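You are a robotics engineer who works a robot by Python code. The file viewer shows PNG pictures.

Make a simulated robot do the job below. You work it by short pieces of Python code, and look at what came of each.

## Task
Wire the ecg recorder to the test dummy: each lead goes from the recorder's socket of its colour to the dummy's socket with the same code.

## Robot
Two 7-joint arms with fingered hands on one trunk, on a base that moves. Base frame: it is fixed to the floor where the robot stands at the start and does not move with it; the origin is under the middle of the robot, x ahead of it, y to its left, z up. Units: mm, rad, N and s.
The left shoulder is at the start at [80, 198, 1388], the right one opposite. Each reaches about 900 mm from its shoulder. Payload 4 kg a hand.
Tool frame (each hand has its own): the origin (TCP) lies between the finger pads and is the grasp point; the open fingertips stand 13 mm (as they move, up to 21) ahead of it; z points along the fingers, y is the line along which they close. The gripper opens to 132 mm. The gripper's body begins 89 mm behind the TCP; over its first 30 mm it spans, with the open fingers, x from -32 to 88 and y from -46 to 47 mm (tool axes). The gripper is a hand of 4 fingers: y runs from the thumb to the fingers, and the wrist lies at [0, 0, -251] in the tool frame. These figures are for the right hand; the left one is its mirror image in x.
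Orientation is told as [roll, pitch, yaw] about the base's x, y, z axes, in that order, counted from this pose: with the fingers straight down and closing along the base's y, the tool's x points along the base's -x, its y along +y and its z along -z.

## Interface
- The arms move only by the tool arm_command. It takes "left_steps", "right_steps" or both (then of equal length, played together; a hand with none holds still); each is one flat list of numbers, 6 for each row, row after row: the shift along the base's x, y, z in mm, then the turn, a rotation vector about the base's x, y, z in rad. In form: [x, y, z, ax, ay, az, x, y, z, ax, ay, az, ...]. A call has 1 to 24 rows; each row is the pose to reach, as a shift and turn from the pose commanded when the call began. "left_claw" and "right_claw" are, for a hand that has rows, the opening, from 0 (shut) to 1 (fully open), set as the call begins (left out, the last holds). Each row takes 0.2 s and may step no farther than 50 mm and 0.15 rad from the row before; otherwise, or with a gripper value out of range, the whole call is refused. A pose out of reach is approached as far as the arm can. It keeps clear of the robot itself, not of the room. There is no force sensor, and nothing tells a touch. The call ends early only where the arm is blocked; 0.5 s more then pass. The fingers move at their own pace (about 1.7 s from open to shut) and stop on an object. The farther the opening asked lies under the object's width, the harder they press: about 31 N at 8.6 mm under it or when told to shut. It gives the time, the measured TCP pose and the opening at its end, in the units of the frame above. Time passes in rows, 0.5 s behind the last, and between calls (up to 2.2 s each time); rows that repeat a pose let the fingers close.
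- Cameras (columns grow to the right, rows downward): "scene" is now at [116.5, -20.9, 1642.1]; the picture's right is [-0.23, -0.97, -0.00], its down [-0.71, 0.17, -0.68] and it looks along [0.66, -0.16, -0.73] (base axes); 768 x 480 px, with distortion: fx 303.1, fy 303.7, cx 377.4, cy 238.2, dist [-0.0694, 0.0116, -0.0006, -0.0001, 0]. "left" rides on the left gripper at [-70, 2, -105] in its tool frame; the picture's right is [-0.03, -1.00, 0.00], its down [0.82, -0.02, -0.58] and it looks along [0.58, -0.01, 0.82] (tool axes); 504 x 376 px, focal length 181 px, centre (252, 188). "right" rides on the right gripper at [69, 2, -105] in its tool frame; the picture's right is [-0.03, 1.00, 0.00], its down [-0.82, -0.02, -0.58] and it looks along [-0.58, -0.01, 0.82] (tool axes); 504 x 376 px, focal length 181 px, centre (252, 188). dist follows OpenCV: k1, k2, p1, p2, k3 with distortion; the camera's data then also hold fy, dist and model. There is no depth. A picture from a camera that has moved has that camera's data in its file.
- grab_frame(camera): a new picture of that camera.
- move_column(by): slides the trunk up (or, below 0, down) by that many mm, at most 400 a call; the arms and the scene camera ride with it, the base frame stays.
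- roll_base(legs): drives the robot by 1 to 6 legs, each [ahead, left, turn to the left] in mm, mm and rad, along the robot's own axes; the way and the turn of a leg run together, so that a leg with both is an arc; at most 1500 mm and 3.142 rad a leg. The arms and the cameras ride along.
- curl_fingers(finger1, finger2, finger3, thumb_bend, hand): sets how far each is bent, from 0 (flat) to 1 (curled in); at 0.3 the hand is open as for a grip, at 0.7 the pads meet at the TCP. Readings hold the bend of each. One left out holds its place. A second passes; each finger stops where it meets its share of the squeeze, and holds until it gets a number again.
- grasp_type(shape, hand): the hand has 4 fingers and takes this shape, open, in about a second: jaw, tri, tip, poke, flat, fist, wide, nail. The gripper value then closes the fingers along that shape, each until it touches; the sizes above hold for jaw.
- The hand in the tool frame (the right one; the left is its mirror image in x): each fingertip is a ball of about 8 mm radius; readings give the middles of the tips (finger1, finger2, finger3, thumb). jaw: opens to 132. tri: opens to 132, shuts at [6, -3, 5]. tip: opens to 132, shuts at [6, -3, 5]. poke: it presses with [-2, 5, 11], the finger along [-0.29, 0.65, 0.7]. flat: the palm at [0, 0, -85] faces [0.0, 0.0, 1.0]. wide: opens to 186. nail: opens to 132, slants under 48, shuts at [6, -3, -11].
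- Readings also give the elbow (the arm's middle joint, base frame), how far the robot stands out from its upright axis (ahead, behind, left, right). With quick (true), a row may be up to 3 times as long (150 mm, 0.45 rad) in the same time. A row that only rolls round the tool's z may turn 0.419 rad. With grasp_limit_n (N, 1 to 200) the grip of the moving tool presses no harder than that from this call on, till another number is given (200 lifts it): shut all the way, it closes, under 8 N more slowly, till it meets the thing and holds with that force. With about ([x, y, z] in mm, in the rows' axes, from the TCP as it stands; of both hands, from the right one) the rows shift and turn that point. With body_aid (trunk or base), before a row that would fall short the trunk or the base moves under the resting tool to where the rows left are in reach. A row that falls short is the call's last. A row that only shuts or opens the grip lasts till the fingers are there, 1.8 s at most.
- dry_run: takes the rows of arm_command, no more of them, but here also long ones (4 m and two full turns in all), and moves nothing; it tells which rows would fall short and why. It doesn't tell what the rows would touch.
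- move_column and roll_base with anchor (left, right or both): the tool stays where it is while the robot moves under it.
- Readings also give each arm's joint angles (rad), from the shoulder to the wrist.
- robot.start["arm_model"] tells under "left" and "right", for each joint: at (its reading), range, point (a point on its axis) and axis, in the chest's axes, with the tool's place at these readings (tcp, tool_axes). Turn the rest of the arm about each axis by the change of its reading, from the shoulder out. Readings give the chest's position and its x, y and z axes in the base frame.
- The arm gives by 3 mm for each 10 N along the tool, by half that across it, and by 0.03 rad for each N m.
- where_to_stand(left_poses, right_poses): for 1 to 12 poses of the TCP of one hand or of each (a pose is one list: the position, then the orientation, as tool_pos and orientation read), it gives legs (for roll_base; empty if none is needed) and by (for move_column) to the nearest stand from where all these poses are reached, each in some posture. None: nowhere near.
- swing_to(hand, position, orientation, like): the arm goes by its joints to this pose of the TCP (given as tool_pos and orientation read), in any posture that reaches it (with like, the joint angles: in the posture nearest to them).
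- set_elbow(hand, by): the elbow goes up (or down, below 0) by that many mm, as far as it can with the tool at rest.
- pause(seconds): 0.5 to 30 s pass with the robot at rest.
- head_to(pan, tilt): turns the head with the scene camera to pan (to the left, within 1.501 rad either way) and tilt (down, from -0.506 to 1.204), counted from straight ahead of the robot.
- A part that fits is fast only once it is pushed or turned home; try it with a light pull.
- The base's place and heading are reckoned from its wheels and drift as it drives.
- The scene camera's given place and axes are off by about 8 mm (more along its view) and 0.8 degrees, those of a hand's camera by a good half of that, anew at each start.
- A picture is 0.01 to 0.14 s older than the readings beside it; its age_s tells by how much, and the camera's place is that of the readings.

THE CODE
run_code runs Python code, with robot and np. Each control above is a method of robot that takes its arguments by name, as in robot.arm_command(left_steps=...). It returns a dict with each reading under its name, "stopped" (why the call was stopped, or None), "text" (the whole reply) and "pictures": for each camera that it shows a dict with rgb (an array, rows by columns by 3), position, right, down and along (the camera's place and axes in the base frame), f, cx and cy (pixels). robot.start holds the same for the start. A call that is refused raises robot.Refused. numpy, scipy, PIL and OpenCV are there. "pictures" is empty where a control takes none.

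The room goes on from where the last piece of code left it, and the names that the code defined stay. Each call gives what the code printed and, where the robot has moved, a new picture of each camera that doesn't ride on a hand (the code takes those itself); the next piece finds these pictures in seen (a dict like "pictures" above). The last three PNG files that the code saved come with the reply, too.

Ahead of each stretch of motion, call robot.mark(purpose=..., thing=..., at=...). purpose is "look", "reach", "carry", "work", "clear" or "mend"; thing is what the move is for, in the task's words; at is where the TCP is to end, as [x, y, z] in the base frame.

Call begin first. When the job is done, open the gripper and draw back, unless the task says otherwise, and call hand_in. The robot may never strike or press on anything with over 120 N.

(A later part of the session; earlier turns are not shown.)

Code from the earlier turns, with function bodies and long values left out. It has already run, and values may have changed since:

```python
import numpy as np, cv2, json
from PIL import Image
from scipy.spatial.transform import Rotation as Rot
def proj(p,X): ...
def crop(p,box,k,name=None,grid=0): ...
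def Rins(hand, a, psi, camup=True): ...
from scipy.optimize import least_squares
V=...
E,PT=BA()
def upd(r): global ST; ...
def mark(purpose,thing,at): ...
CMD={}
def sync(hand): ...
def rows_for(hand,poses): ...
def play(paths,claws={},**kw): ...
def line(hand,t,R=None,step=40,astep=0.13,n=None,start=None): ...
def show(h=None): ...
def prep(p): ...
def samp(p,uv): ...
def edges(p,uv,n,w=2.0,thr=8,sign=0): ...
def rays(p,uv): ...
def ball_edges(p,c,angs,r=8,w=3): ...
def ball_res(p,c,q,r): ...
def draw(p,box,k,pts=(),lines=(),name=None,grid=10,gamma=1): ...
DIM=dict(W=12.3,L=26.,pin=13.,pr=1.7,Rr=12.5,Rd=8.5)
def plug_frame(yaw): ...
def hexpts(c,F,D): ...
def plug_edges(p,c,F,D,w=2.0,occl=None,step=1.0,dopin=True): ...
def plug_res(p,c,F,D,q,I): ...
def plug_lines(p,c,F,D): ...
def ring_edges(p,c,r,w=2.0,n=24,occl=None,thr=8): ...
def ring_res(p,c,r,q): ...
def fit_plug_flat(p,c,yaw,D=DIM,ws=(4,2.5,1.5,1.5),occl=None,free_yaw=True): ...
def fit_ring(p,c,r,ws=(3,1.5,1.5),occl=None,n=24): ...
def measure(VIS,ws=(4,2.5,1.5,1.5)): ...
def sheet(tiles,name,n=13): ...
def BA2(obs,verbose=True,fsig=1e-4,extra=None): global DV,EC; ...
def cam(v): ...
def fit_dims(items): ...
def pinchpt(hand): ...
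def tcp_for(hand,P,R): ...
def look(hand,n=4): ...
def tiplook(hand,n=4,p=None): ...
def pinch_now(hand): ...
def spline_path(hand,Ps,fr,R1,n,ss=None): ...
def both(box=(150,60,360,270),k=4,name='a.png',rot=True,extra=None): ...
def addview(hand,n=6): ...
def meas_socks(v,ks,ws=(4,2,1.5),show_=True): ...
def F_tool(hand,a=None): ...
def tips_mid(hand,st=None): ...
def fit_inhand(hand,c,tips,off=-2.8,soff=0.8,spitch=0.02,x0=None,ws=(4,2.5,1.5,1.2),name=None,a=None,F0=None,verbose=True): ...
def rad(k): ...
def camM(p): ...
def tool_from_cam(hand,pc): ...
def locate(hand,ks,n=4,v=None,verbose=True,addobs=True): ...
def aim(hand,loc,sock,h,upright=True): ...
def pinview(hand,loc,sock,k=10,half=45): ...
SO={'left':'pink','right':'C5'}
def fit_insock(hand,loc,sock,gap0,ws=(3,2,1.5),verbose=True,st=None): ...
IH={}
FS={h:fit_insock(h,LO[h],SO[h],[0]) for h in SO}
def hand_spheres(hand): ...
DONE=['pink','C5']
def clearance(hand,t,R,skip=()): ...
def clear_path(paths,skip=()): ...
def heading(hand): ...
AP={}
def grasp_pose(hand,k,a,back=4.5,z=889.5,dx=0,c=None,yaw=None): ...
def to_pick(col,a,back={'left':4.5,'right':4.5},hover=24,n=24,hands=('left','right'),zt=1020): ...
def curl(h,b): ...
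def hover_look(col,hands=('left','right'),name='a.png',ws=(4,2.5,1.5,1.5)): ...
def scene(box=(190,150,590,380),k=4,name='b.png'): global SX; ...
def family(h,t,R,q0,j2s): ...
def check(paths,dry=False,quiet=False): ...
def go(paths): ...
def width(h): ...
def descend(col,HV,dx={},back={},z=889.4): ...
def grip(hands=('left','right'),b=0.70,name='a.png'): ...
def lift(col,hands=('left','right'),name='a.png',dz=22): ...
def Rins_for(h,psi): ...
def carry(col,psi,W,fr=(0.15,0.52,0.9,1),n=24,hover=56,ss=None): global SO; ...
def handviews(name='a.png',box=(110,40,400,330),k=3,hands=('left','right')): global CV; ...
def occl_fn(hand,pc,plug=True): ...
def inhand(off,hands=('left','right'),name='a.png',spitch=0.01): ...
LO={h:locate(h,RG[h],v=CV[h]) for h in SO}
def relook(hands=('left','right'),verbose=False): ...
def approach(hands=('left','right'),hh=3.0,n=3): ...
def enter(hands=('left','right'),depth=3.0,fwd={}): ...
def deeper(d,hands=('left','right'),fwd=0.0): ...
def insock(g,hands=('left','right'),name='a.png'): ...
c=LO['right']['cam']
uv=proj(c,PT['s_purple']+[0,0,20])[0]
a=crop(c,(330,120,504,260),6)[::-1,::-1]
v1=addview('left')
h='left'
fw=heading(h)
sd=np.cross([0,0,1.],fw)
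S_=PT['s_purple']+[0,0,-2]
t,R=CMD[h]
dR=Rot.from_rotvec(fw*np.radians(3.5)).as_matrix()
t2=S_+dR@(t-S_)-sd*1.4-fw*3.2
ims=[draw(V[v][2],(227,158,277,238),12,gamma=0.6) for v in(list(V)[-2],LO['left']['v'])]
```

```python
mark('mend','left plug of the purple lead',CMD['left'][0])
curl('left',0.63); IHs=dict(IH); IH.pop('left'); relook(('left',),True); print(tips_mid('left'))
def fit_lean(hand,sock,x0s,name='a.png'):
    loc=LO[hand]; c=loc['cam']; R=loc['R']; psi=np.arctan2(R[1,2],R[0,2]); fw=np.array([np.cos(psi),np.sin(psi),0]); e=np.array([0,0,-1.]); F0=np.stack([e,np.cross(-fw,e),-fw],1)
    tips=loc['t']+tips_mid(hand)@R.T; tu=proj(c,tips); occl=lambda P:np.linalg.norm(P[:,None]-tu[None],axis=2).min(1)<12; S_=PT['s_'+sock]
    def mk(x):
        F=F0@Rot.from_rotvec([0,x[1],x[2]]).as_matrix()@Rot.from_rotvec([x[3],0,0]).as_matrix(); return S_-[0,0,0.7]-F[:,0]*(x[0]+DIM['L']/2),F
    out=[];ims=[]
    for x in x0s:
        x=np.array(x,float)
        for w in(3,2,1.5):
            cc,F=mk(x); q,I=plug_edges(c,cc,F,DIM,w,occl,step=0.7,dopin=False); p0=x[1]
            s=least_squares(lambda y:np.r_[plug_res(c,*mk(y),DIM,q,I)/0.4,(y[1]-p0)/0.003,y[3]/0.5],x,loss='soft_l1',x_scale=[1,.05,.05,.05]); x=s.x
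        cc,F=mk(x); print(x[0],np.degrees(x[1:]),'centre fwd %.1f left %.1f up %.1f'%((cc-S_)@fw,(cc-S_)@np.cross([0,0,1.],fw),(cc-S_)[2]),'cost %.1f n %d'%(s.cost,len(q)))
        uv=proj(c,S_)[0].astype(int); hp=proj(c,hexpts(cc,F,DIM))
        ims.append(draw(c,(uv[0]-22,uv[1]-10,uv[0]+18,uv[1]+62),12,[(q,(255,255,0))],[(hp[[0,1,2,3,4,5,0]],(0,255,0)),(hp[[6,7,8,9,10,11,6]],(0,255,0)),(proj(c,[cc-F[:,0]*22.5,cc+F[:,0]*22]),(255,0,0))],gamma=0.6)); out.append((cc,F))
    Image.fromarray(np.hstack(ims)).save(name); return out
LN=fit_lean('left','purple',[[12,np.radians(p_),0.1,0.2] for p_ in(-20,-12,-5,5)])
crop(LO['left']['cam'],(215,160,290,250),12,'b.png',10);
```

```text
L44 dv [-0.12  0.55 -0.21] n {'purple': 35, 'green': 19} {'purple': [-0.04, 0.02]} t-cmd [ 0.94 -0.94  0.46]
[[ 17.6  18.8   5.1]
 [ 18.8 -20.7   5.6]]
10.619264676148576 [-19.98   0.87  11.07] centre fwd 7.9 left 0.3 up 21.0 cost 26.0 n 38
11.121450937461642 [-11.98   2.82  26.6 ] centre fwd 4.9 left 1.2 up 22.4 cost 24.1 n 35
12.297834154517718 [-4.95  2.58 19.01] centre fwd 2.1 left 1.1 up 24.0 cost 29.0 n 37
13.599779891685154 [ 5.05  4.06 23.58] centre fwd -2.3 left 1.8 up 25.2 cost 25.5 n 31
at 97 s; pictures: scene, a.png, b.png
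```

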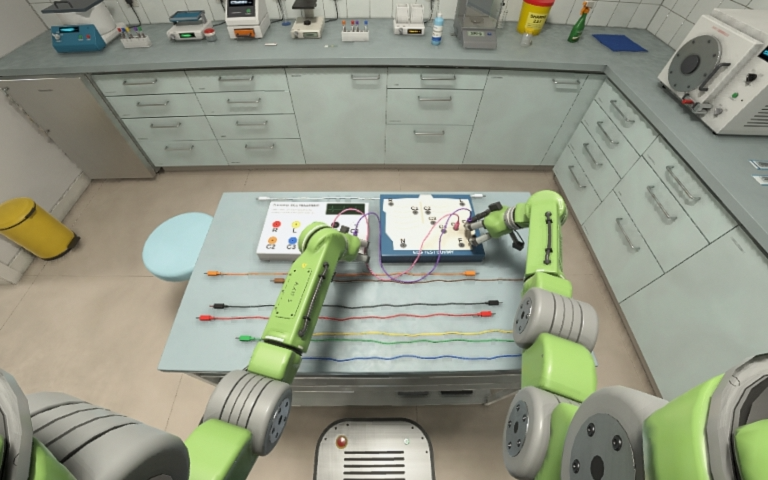

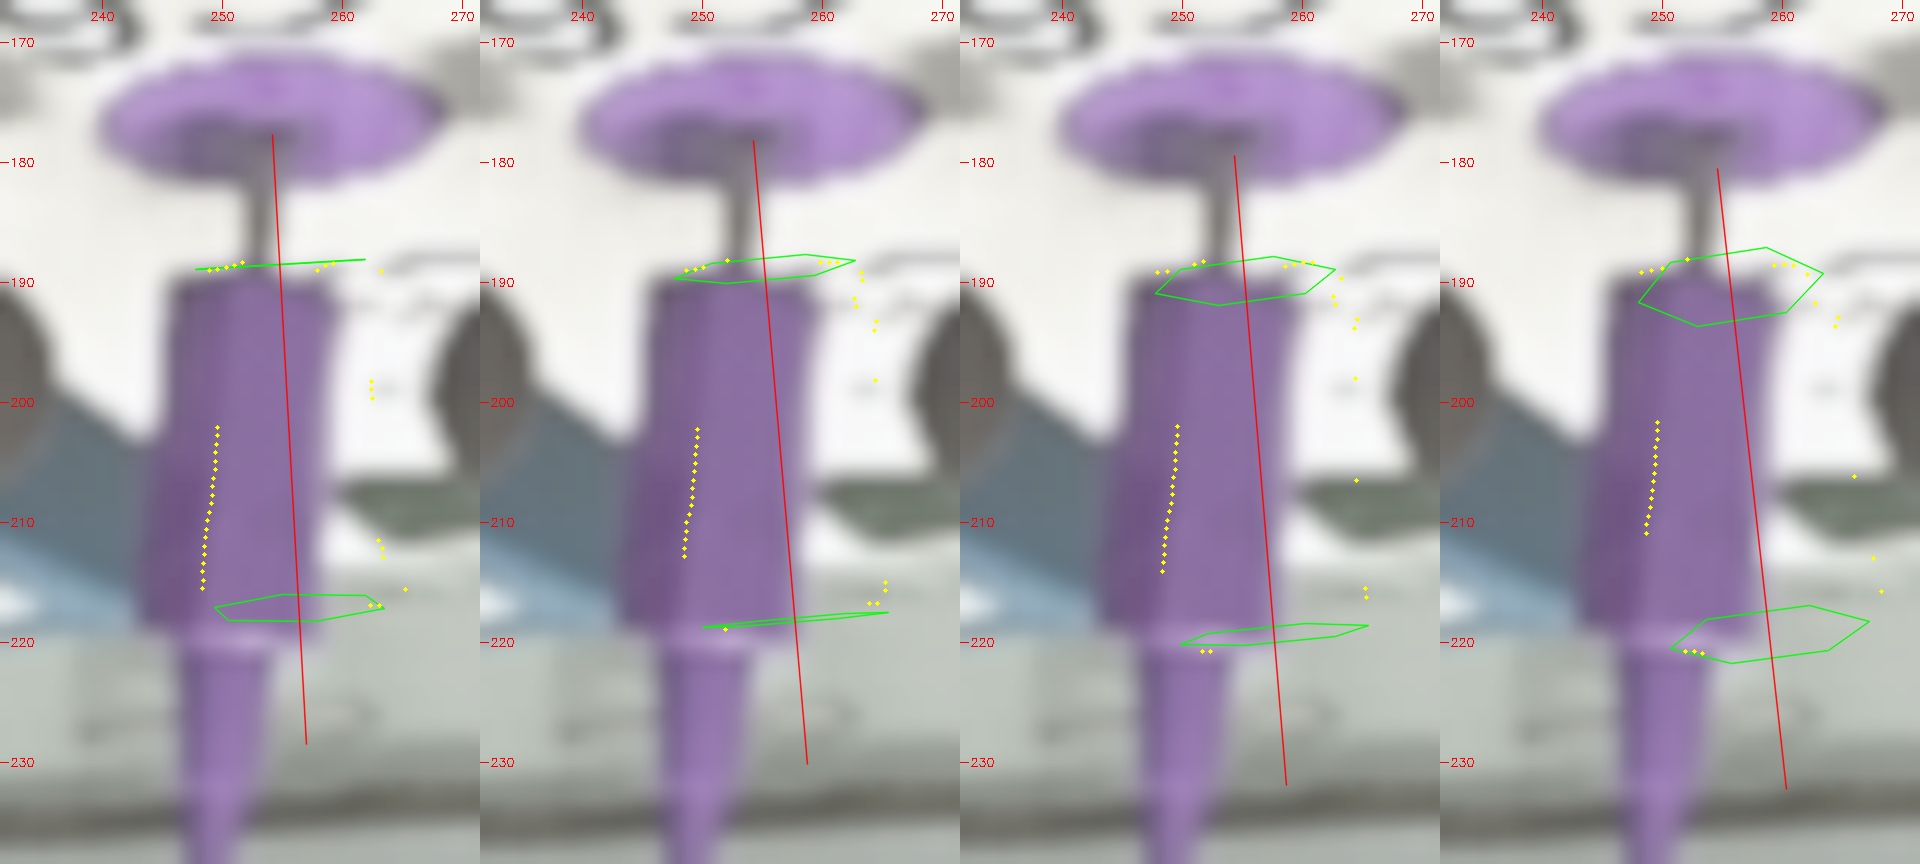

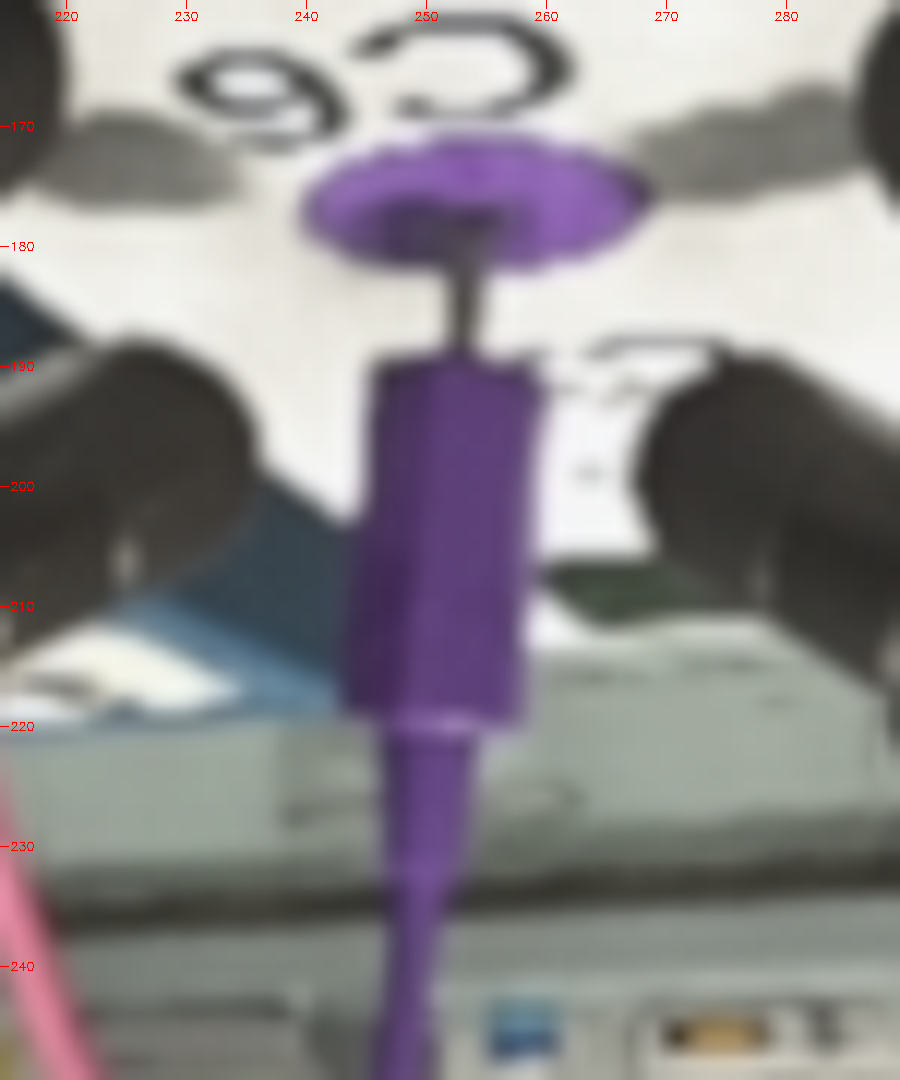

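```python
LN=fit_lean('left','purple',[[12,np.radians(p_),-0.1,-0.3] for p_ in(-12,-9,-6,-3)])
```

```text
12.10970398291885 [-11.97  -7.17 -11.3 ] centre fwd 5.1 left -3.1 up 23.2 cost 13.3 n 79
12.36264098299692 [-9.   -6.97 -9.53] centre fwd 3.9 left -3.0 up 23.7 cost 13.0 n 79
12.635141415457273 [-6.07 -6.77 -7.9 ] centre fwd 2.7 left -3.0 up 24.1 cost 13.9 n 79
13.02639512777853 [-3.07 -6.55 -6.25] centre fwd 1.4 left -2.9 up 24.6 cost 16.2 n 79
at 97 s; pictures: a.png
```

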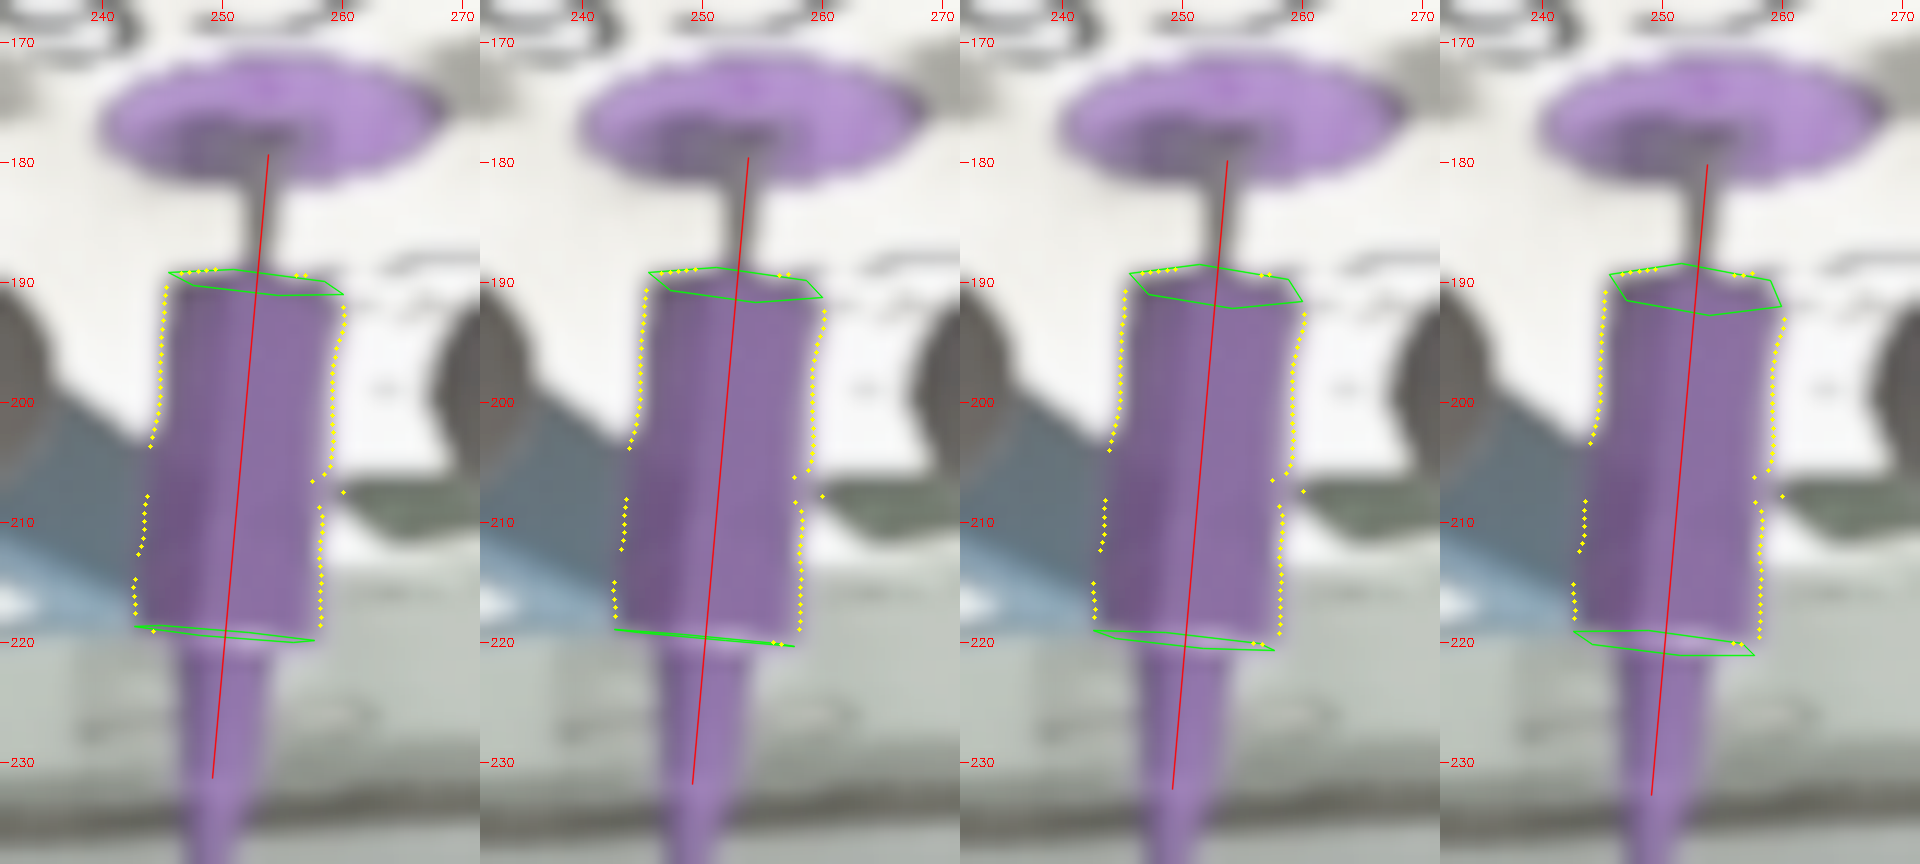

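```python
h='left'; fw=heading(h); sd=np.cross([0,0,1.],fw); S_=PT['s_purple']
bias=LO[h]['t']-CMD[h][0]
R=Rot.from_rotvec(fw*np.radians(2.5)).as_matrix()@CMD[h][1]
P=S_+fw*3.8-sd*3.6+[0,0,28.5]
go({h:line(h,P-R@(pinchpt(h)+[0,0,1])-bias,R,n=3)})
v0=addview(h)
curl(h,0.70); relook((h,)); print(width(h),tips_mid(h))
m=LO[h]['t']+LO[h]['R']@tips_mid(h).mean(0)-S_; print(m@fw,m@sd,m[2])
ims=[draw(V[v][2],(222,150,282,230),12,gamma=0.6) for v in(v0,LO['left']['v'])]
Image.fromarray(np.hstack(ims)).save('a.png')
```

```text
24.30514348857048 [[ 17.9  12.2   7.1]
 [ 17.5 -12.1   7.4]]
3.6525800800554555 -3.7901207419395537 28.47538046598345
at 99 s; pictures: scene, a.png
```

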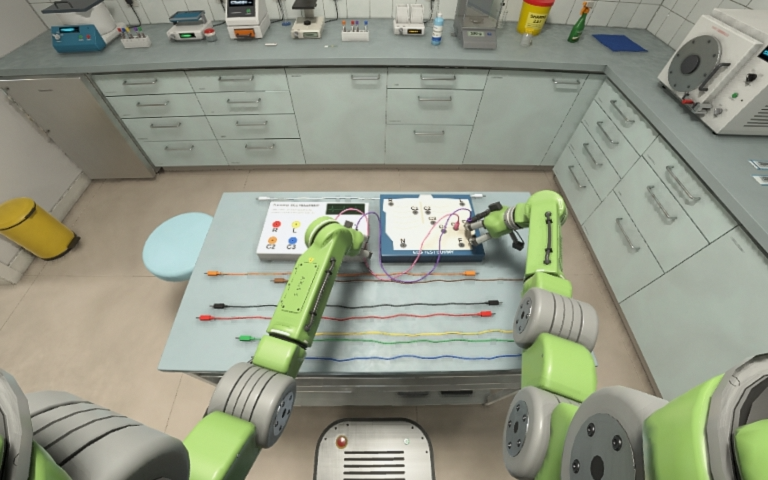

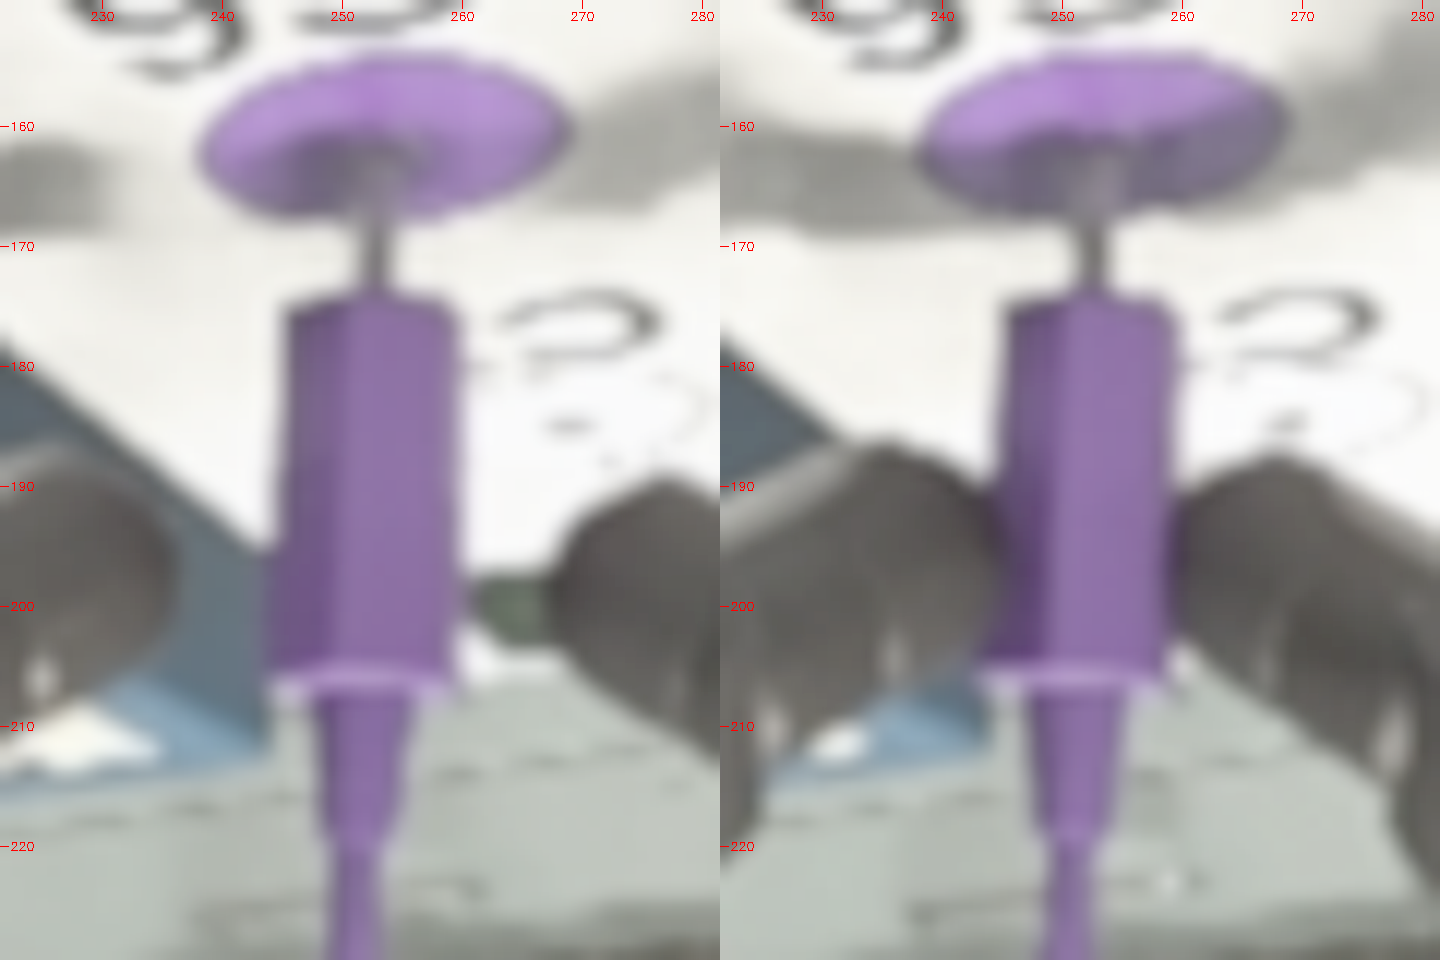

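```python
h='left'; tip=S_+[0,0,-1]; e=(LO[h]['t']+LO[h]['R']@tips_mid(h).mean(0)-tip); e/=np.linalg.norm(e)
dR=Rot.from_rotvec(np.cross(e,[0,0,1.])).as_matrix(); t,R=CMD[h]; bias=LO[h]['t']-t
t2=tip+dR@(t+bias-tip)-bias+[0,0,-0.7]
a_=line(h,t2,dR@R,n=4); p_=a_+line(h,t2+[0,0,-5.5],dR@R,n=3,start=a_[-1]); print(clearance(h,*p_[-1]))
go({h:p_}); relook((h,)); print(LO[h]['t']-CMD[h][0]); insock([6,8,10,12],('left',))
```

```text
{'table': np.float64(46.90128826320233), 'box': np.float64(1.8012882632023093), 'plugs': np.float64(9.18922366392109)}
[ 0.12 -1.12  2.54]
left purple gap 7.55 pitch,yaw,roll [ 0.26  0.79 -3.25] side 0.17 | pinch fwd -0.1 left -0.2 up 23.8 width 24.3
at 101 s; pictures: scene, a.png
```

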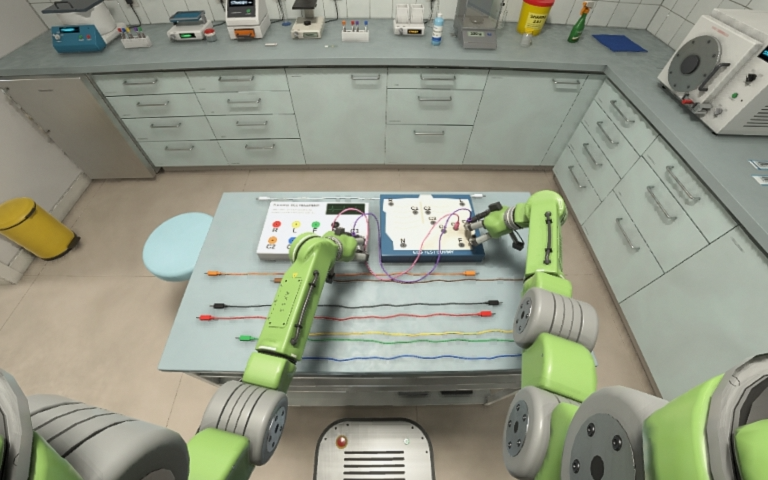

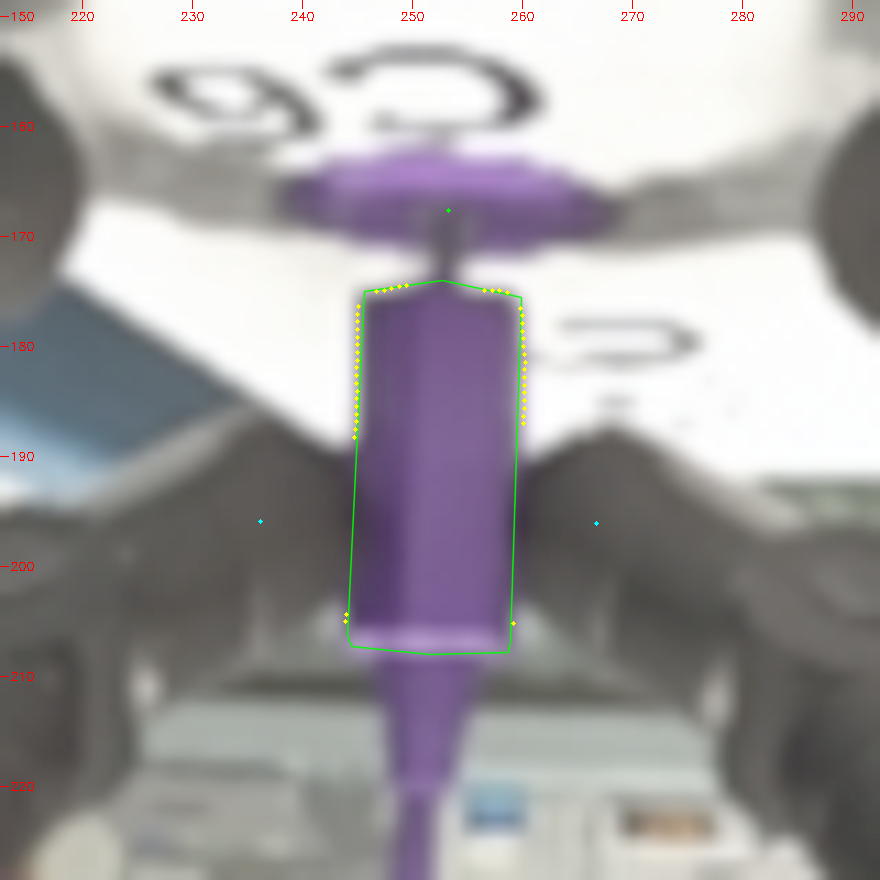

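```python
def pinch_rel(h):
    m=LO[h]['t']+LO[h]['R']@(pinchpt(h)+[0,0,0.7])-PT['s_'+SO[h]]; fw=heading(h); return m,np.array([m@fw,m@np.cross([0,0,1.],fw),m[2]])
def to_shoulder(hands=('left','right'),b=None,gaps=None):
    mark('work','plugs of the %s lead'%SO['left'],CMD[hands[0]][0]+[0,0,18])
    for h in hands: curl(h,0.645); IH.pop(h,None)
    paths={}
    for h in hands:
        fw=heading(h); psi=np.arctan2(fw[1],fw[0]); R=Rins(h,AP[h] if b is None else np.radians(90-b),psi)
        bias=(LO[h]['t']-CMD[h][0])*[1,1,0]+[0,0,0.6]
        P=PT['s_'+SO[h]]+[0,0,(gaps or {}).get(h,FS[h]['gap'])+25+7.5]
        paths[h]=line(h,P-R@(pinchpt(h)+[0,0,0.7])-bias,R,n=2)
    go(paths); relook(hands)
    for h in hands: print(h,'pinch',pinch_rel(h)[1])
    insock([FS[hands[0]]['gap']-1.5,FS[hands[0]]['gap'],FS[hands[-1]]['gap']+1.5],hands)
def press(hands=('left','right'),hcmd=20.5,name='b.png'):
    cor={h:-pinch_rel(h)[0]*[1,1,0] for h in hands}; up={h:pinch_rel(h)[0][2] for h in hands}
    big={h:line(h,CMD[h][0]+cor[h],n=1) for h in hands if np.linalg.norm(cor[h])>1.4}
    if big: go(big)
    for h in hands: curl(h,0.70)
    print([round(width(h),1) for h in hands]); paths={}
    for h in hands:
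        t=CMD[h][0]+(0 if h in big else cor[h]); a_=line(h,t+[0,0,-3],n=1); paths[h]=a_+line(h,t+[0,0,hcmd-up[h]],n=6,start=a_[-1])
    mark('work','plugs of the %s lead'%SO['left'],paths[hands[0]][-1][0]); go(paths); relook(hands)
    for h in hands: print(h,'pinch',pinch_rel(h)[1],'lag %.1f'%(LO[h]['t']-CMD[h][0])[2])
    insock([0],hands,name)
to_shoulder(b=33)
```

```text
left pinch [ 0.7   1.07 39.83]
right pinch [-0.49 -0.46 38.5 ]
left purple gap 8.71 pitch,yaw,roll [ 7.01  0.28 -2.49] side -0.11 | pinch fwd 1.0 left 1.3 up 40.0 width 34.2
right C6 gap 6.08 pitch,yaw,roll [-0.09  1.59 -0.53] side 0.10 | pinch fwd -0.7 left -0.2 up 38.6 width 36.1
at 104 s; pictures: scene, a.png
```

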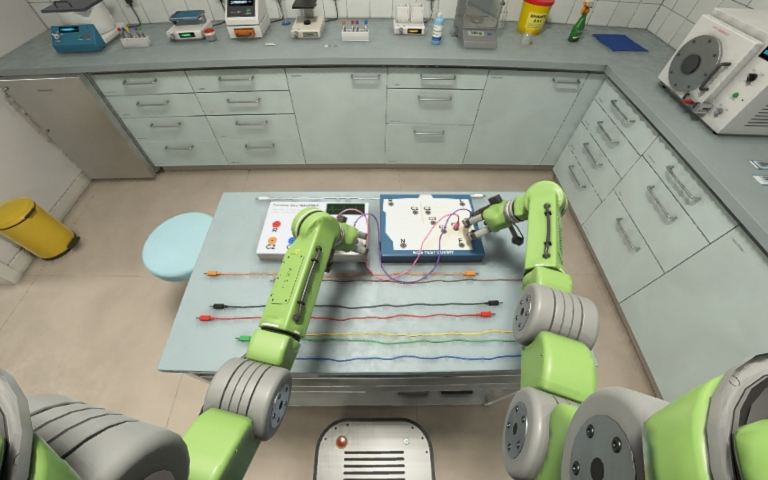

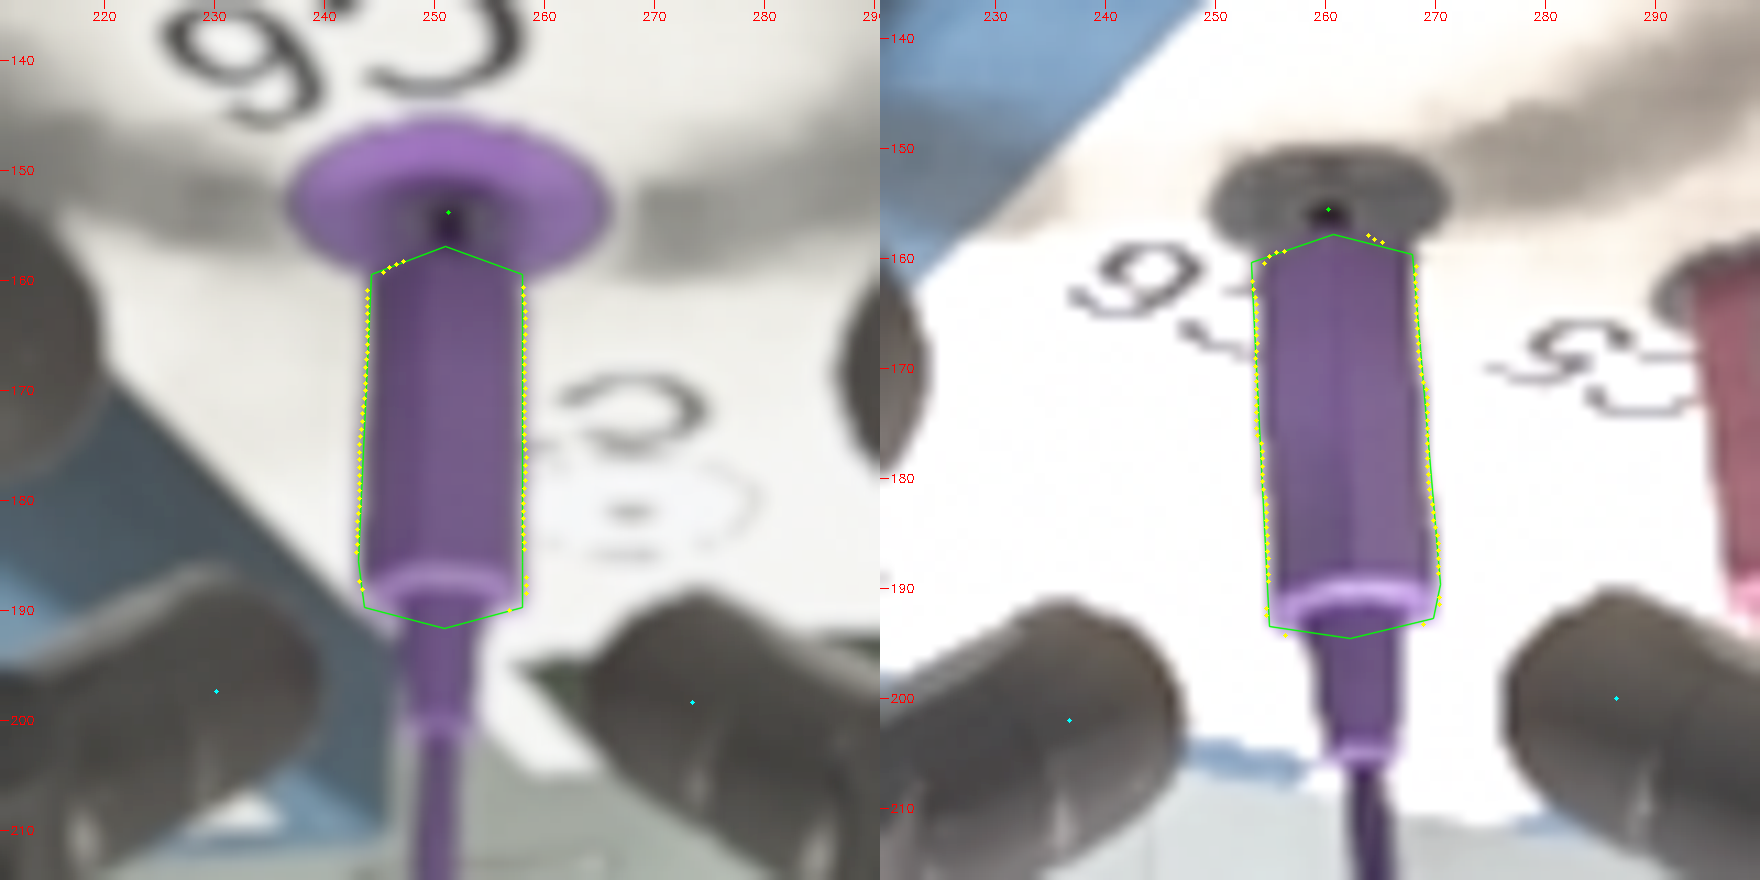

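```python
press()
```

```text
[17.7, 18.3]
left pinch [ 1.12 -0.54 30.57] lag 10.1
right pinch [ 0.44 -0.6  31.17] lag 10.8
left purple gap 0.22 pitch,yaw,roll [ 0.62  2.32 -3.38] side 0.46 | pinch fwd 1.1 left 0.3 up 30.6 width 18.2
right C6 gap -2.19 pitch,yaw,roll [-0.1  -0.67 -3.39] side -0.14 | pinch fwd 0.2 left -0.7 up 31.6 width 18.2
at 108 s; pictures: scene, b.png
```

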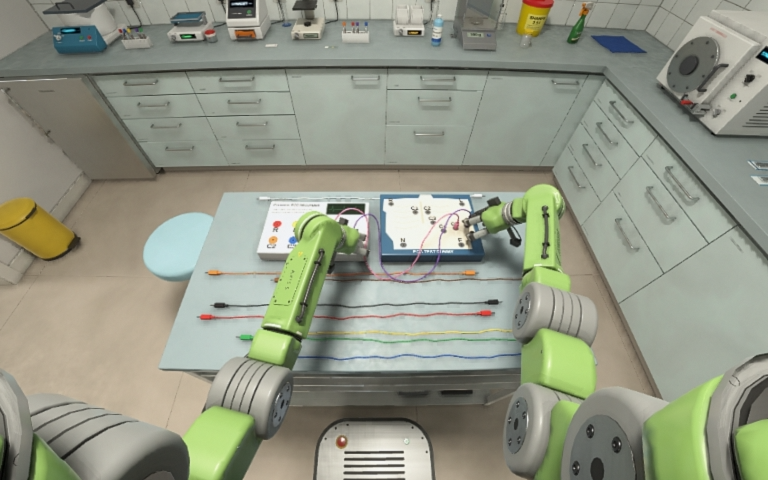

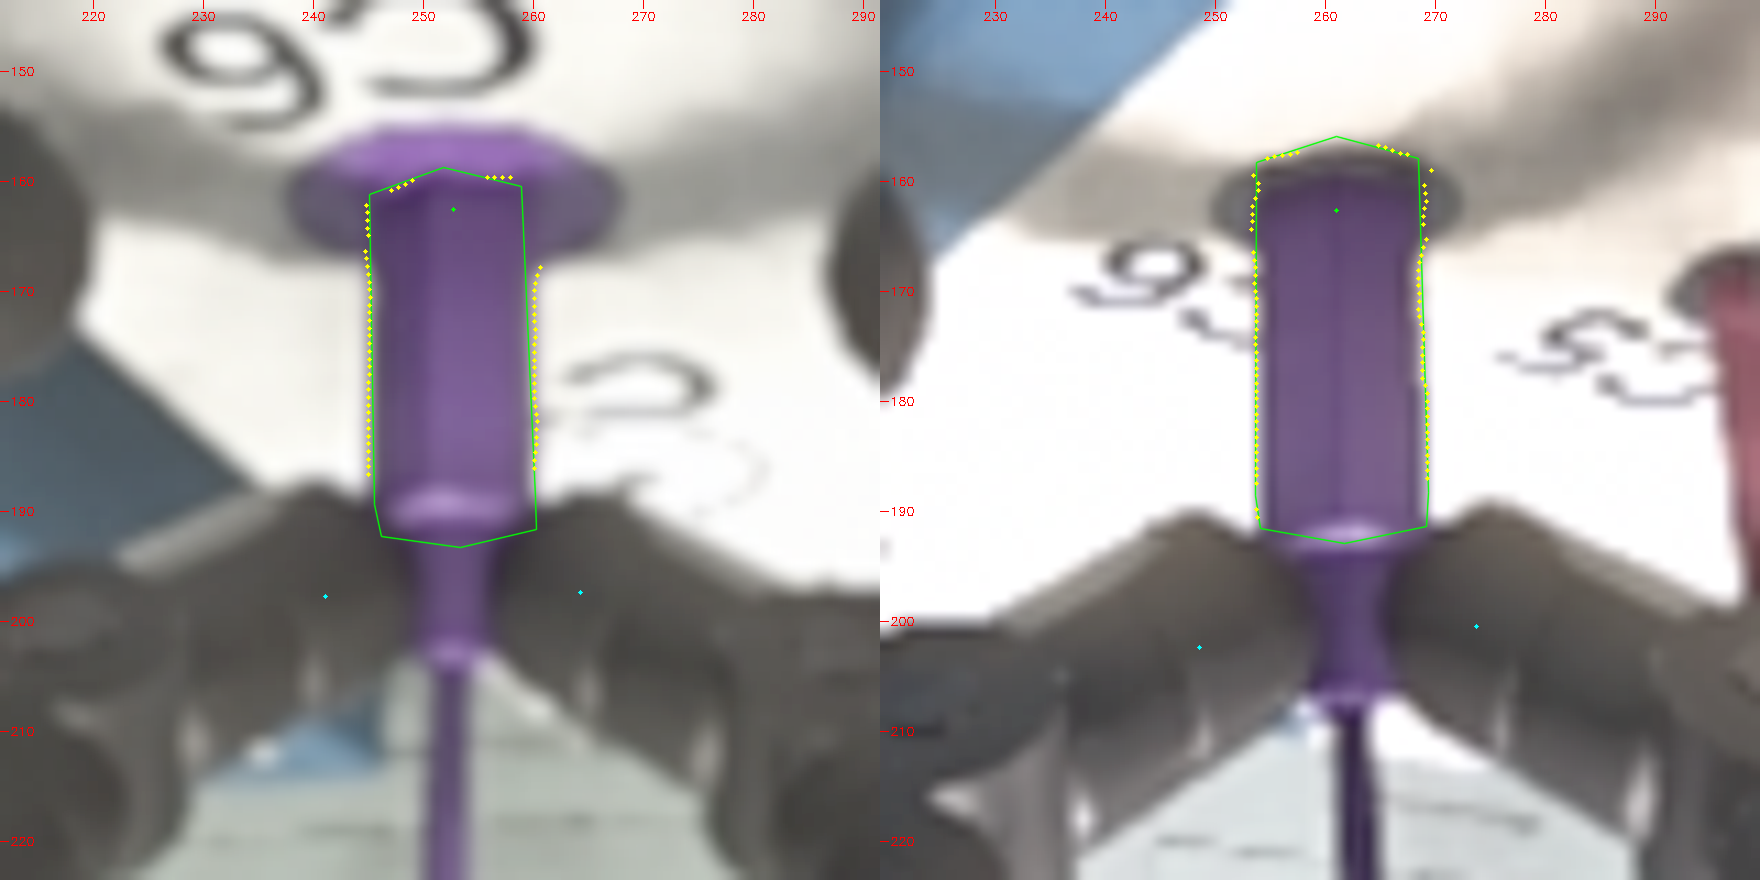

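```python
def topheight(v,sock,hs=(21,34)):
    c=cam(v); S_=PT['s_'+sock]; d=c['position']-S_; d[2]=0; d/=np.linalg.norm(d); sd=np.cross([0,0,1.],d)
    H=np.arange(hs[0],hs[1],0.1); prof=np.mean([samp(c,proj(c,S_+d*4.8+sd*s_+np.outer(H,[0,0,1]))).sum(1) for s_ in(-1.5,0,1.5)],0)
    return round(float(H[prof.argmax()]),2)
def ease(hands=('left','right'),name='a.png'):
    print('pressed',[topheight(LO[h]['v'],SO[h]) for h in hands])
    paths={h:line(h,CMD[h][0]+[0,0,(LO[h]['t']-CMD[h][0])[2]+3.5],n=3) for h in hands}; go(paths); relook(hands)
    print('pulled',[topheight(LO[h]['v'],SO[h]) for h in hands],[pinch_rel(h)[1] for h in hands])
    Image.fromarray(np.hstack([draw(LO[h]['cam'],(205,140,315,230),8,gamma=0.8)[::-1,::-1] for h in hands])).save(name)
print('pink seated',[topheight(v,s_) for v,s_ in(('L21','pink'),('L23','pink'),('L25','pink'),('R22','C5'),('R24','C5'),('R26','C5'))],'part way',[topheight(v,s_) for v,s_ in(('L19','pink'),('R20','C5'),('L17','pink'),('R18','C5'))])
ease()
```

```text
pink seated [25.3, 25.4, 25.8, 25.9, 26.0, 25.5] part way [30.4, 30.3, 31.3, 32.6]
pressed [25.9, 26.2]
pulled [25.5, 25.4] [array([-0.03,  0.07, 34.12]), array([ 0.57, -0.17, 35.34])]
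at 110 s; pictures: scene, a.png
```

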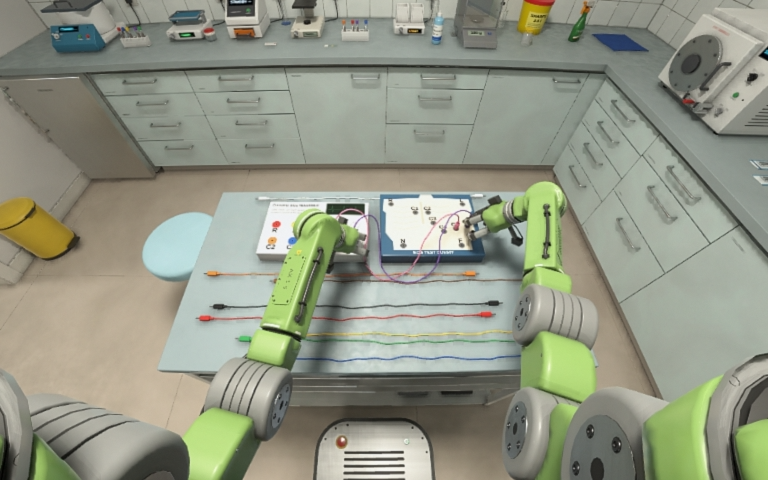

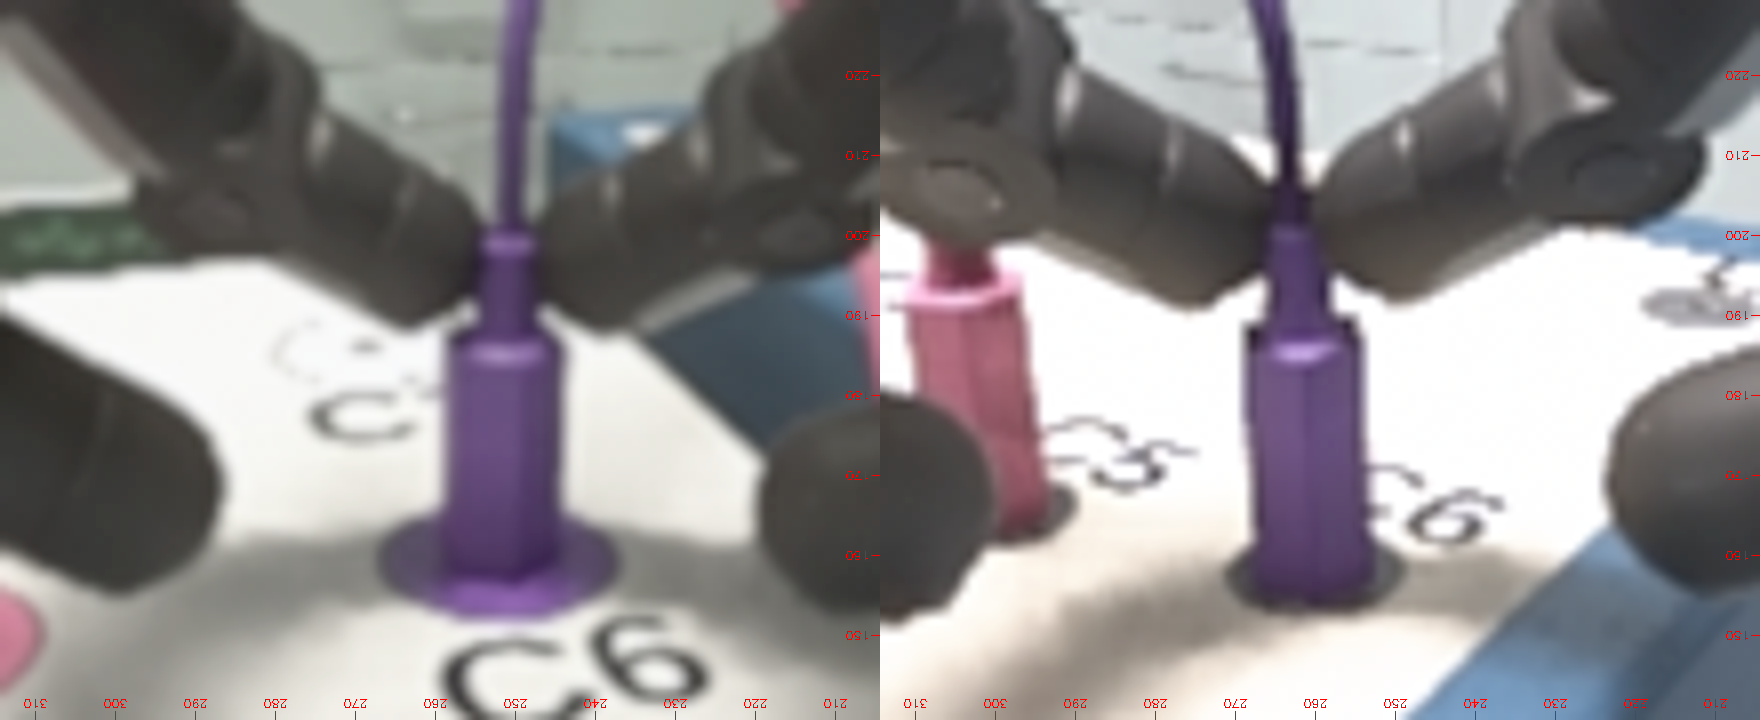

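```python
import inspect
DONE += ['purple','C6'] if 'purple' not in DONE else []
print(DONE)
names=[k for k,v in globals().items() if callable(v) and getattr(v,'__module__',None) in ('__main__',None,'builtins') and not k.startswith('_')]
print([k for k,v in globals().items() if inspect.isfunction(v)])
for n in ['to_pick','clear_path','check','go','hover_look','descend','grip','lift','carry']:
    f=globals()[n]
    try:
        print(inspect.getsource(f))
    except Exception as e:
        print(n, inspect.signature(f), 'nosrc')
```

```text
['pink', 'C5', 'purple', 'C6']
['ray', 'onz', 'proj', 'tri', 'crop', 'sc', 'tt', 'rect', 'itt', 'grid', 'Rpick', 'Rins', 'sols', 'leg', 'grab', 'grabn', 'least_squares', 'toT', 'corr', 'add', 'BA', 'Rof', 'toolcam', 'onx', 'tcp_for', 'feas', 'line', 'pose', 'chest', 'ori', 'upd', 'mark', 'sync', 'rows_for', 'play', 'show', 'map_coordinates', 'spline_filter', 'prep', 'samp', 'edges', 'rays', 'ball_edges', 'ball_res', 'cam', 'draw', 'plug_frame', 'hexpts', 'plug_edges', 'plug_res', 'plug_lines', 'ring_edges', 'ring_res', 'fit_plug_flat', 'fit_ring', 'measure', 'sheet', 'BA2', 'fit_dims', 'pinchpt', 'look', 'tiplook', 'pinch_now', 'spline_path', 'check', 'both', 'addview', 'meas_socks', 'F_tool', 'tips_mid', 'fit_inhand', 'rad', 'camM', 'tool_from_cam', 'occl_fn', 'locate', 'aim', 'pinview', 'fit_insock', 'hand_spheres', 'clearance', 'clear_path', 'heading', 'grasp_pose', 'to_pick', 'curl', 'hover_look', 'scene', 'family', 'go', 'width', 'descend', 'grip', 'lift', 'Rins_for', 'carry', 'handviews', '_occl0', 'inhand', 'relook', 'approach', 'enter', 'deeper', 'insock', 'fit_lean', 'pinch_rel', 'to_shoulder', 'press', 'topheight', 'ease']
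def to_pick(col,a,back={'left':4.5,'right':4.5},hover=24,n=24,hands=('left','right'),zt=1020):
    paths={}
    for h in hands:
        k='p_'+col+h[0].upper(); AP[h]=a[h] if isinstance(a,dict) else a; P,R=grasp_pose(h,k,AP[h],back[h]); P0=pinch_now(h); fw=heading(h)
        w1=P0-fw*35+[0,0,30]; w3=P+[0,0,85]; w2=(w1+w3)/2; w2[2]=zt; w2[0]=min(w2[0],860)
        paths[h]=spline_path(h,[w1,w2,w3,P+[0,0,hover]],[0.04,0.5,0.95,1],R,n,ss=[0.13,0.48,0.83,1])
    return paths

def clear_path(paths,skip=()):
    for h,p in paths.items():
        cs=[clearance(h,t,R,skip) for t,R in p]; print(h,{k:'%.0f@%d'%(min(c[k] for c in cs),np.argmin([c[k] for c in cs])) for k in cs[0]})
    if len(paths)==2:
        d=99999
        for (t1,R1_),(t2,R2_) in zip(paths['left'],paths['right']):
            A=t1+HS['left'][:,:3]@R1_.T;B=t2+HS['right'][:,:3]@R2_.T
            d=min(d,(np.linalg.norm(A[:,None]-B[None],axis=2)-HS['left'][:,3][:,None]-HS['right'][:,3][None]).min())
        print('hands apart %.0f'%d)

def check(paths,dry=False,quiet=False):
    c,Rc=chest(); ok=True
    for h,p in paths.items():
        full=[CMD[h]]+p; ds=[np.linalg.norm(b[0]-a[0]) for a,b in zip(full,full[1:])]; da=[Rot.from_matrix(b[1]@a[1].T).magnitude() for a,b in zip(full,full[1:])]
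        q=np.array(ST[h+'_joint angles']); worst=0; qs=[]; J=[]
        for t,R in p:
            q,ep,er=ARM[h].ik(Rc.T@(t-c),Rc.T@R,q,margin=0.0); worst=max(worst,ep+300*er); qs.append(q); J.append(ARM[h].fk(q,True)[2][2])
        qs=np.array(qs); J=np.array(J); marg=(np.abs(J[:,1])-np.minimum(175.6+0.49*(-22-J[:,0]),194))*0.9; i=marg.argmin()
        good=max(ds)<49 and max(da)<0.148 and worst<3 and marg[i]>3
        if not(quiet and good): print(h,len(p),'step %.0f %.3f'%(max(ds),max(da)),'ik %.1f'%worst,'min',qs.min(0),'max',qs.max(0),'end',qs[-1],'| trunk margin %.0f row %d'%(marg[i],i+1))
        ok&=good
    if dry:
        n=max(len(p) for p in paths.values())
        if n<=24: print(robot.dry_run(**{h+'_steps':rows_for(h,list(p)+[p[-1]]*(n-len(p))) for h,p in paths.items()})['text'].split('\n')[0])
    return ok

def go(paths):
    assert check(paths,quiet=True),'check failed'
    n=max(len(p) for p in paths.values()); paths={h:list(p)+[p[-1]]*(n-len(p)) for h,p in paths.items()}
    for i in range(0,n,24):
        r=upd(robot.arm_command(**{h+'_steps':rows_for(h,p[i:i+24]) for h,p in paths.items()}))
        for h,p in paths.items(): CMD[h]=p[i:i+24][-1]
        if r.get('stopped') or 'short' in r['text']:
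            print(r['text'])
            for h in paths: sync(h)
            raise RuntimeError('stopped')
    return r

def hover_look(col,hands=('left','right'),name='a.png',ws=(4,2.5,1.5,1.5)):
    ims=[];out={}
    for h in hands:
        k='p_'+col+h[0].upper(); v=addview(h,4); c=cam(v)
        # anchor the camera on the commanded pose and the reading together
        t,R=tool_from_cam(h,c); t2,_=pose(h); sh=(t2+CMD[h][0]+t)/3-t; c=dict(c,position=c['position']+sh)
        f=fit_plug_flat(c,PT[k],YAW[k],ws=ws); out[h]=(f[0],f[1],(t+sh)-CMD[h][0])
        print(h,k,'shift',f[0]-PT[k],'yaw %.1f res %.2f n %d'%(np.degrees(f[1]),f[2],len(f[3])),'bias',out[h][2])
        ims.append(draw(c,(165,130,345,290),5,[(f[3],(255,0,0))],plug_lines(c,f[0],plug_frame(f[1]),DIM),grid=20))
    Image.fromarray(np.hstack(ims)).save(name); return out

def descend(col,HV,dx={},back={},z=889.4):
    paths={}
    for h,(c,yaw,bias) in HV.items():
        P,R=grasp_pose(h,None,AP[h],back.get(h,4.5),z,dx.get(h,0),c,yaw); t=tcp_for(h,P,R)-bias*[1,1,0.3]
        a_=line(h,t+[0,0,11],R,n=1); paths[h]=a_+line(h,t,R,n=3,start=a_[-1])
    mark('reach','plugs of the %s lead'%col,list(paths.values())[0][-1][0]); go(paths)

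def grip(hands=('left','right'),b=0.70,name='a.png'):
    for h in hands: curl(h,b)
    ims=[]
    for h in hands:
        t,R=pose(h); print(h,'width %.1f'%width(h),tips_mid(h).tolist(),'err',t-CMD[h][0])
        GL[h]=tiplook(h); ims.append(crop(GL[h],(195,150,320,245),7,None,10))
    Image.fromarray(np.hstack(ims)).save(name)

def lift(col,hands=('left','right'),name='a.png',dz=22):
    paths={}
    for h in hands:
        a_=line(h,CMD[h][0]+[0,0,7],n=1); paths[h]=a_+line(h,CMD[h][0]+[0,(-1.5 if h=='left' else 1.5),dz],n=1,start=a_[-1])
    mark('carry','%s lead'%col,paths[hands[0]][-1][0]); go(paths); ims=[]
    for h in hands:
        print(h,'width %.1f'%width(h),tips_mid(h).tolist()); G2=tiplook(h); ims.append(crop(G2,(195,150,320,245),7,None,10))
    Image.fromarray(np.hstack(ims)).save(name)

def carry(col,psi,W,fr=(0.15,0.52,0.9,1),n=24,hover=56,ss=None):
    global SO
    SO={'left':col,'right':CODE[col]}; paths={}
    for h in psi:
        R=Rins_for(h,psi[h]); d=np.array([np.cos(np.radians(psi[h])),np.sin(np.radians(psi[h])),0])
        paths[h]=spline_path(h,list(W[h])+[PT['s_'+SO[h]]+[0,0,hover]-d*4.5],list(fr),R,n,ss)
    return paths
at 110 s; pictures: none, as the robot has not moved
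```

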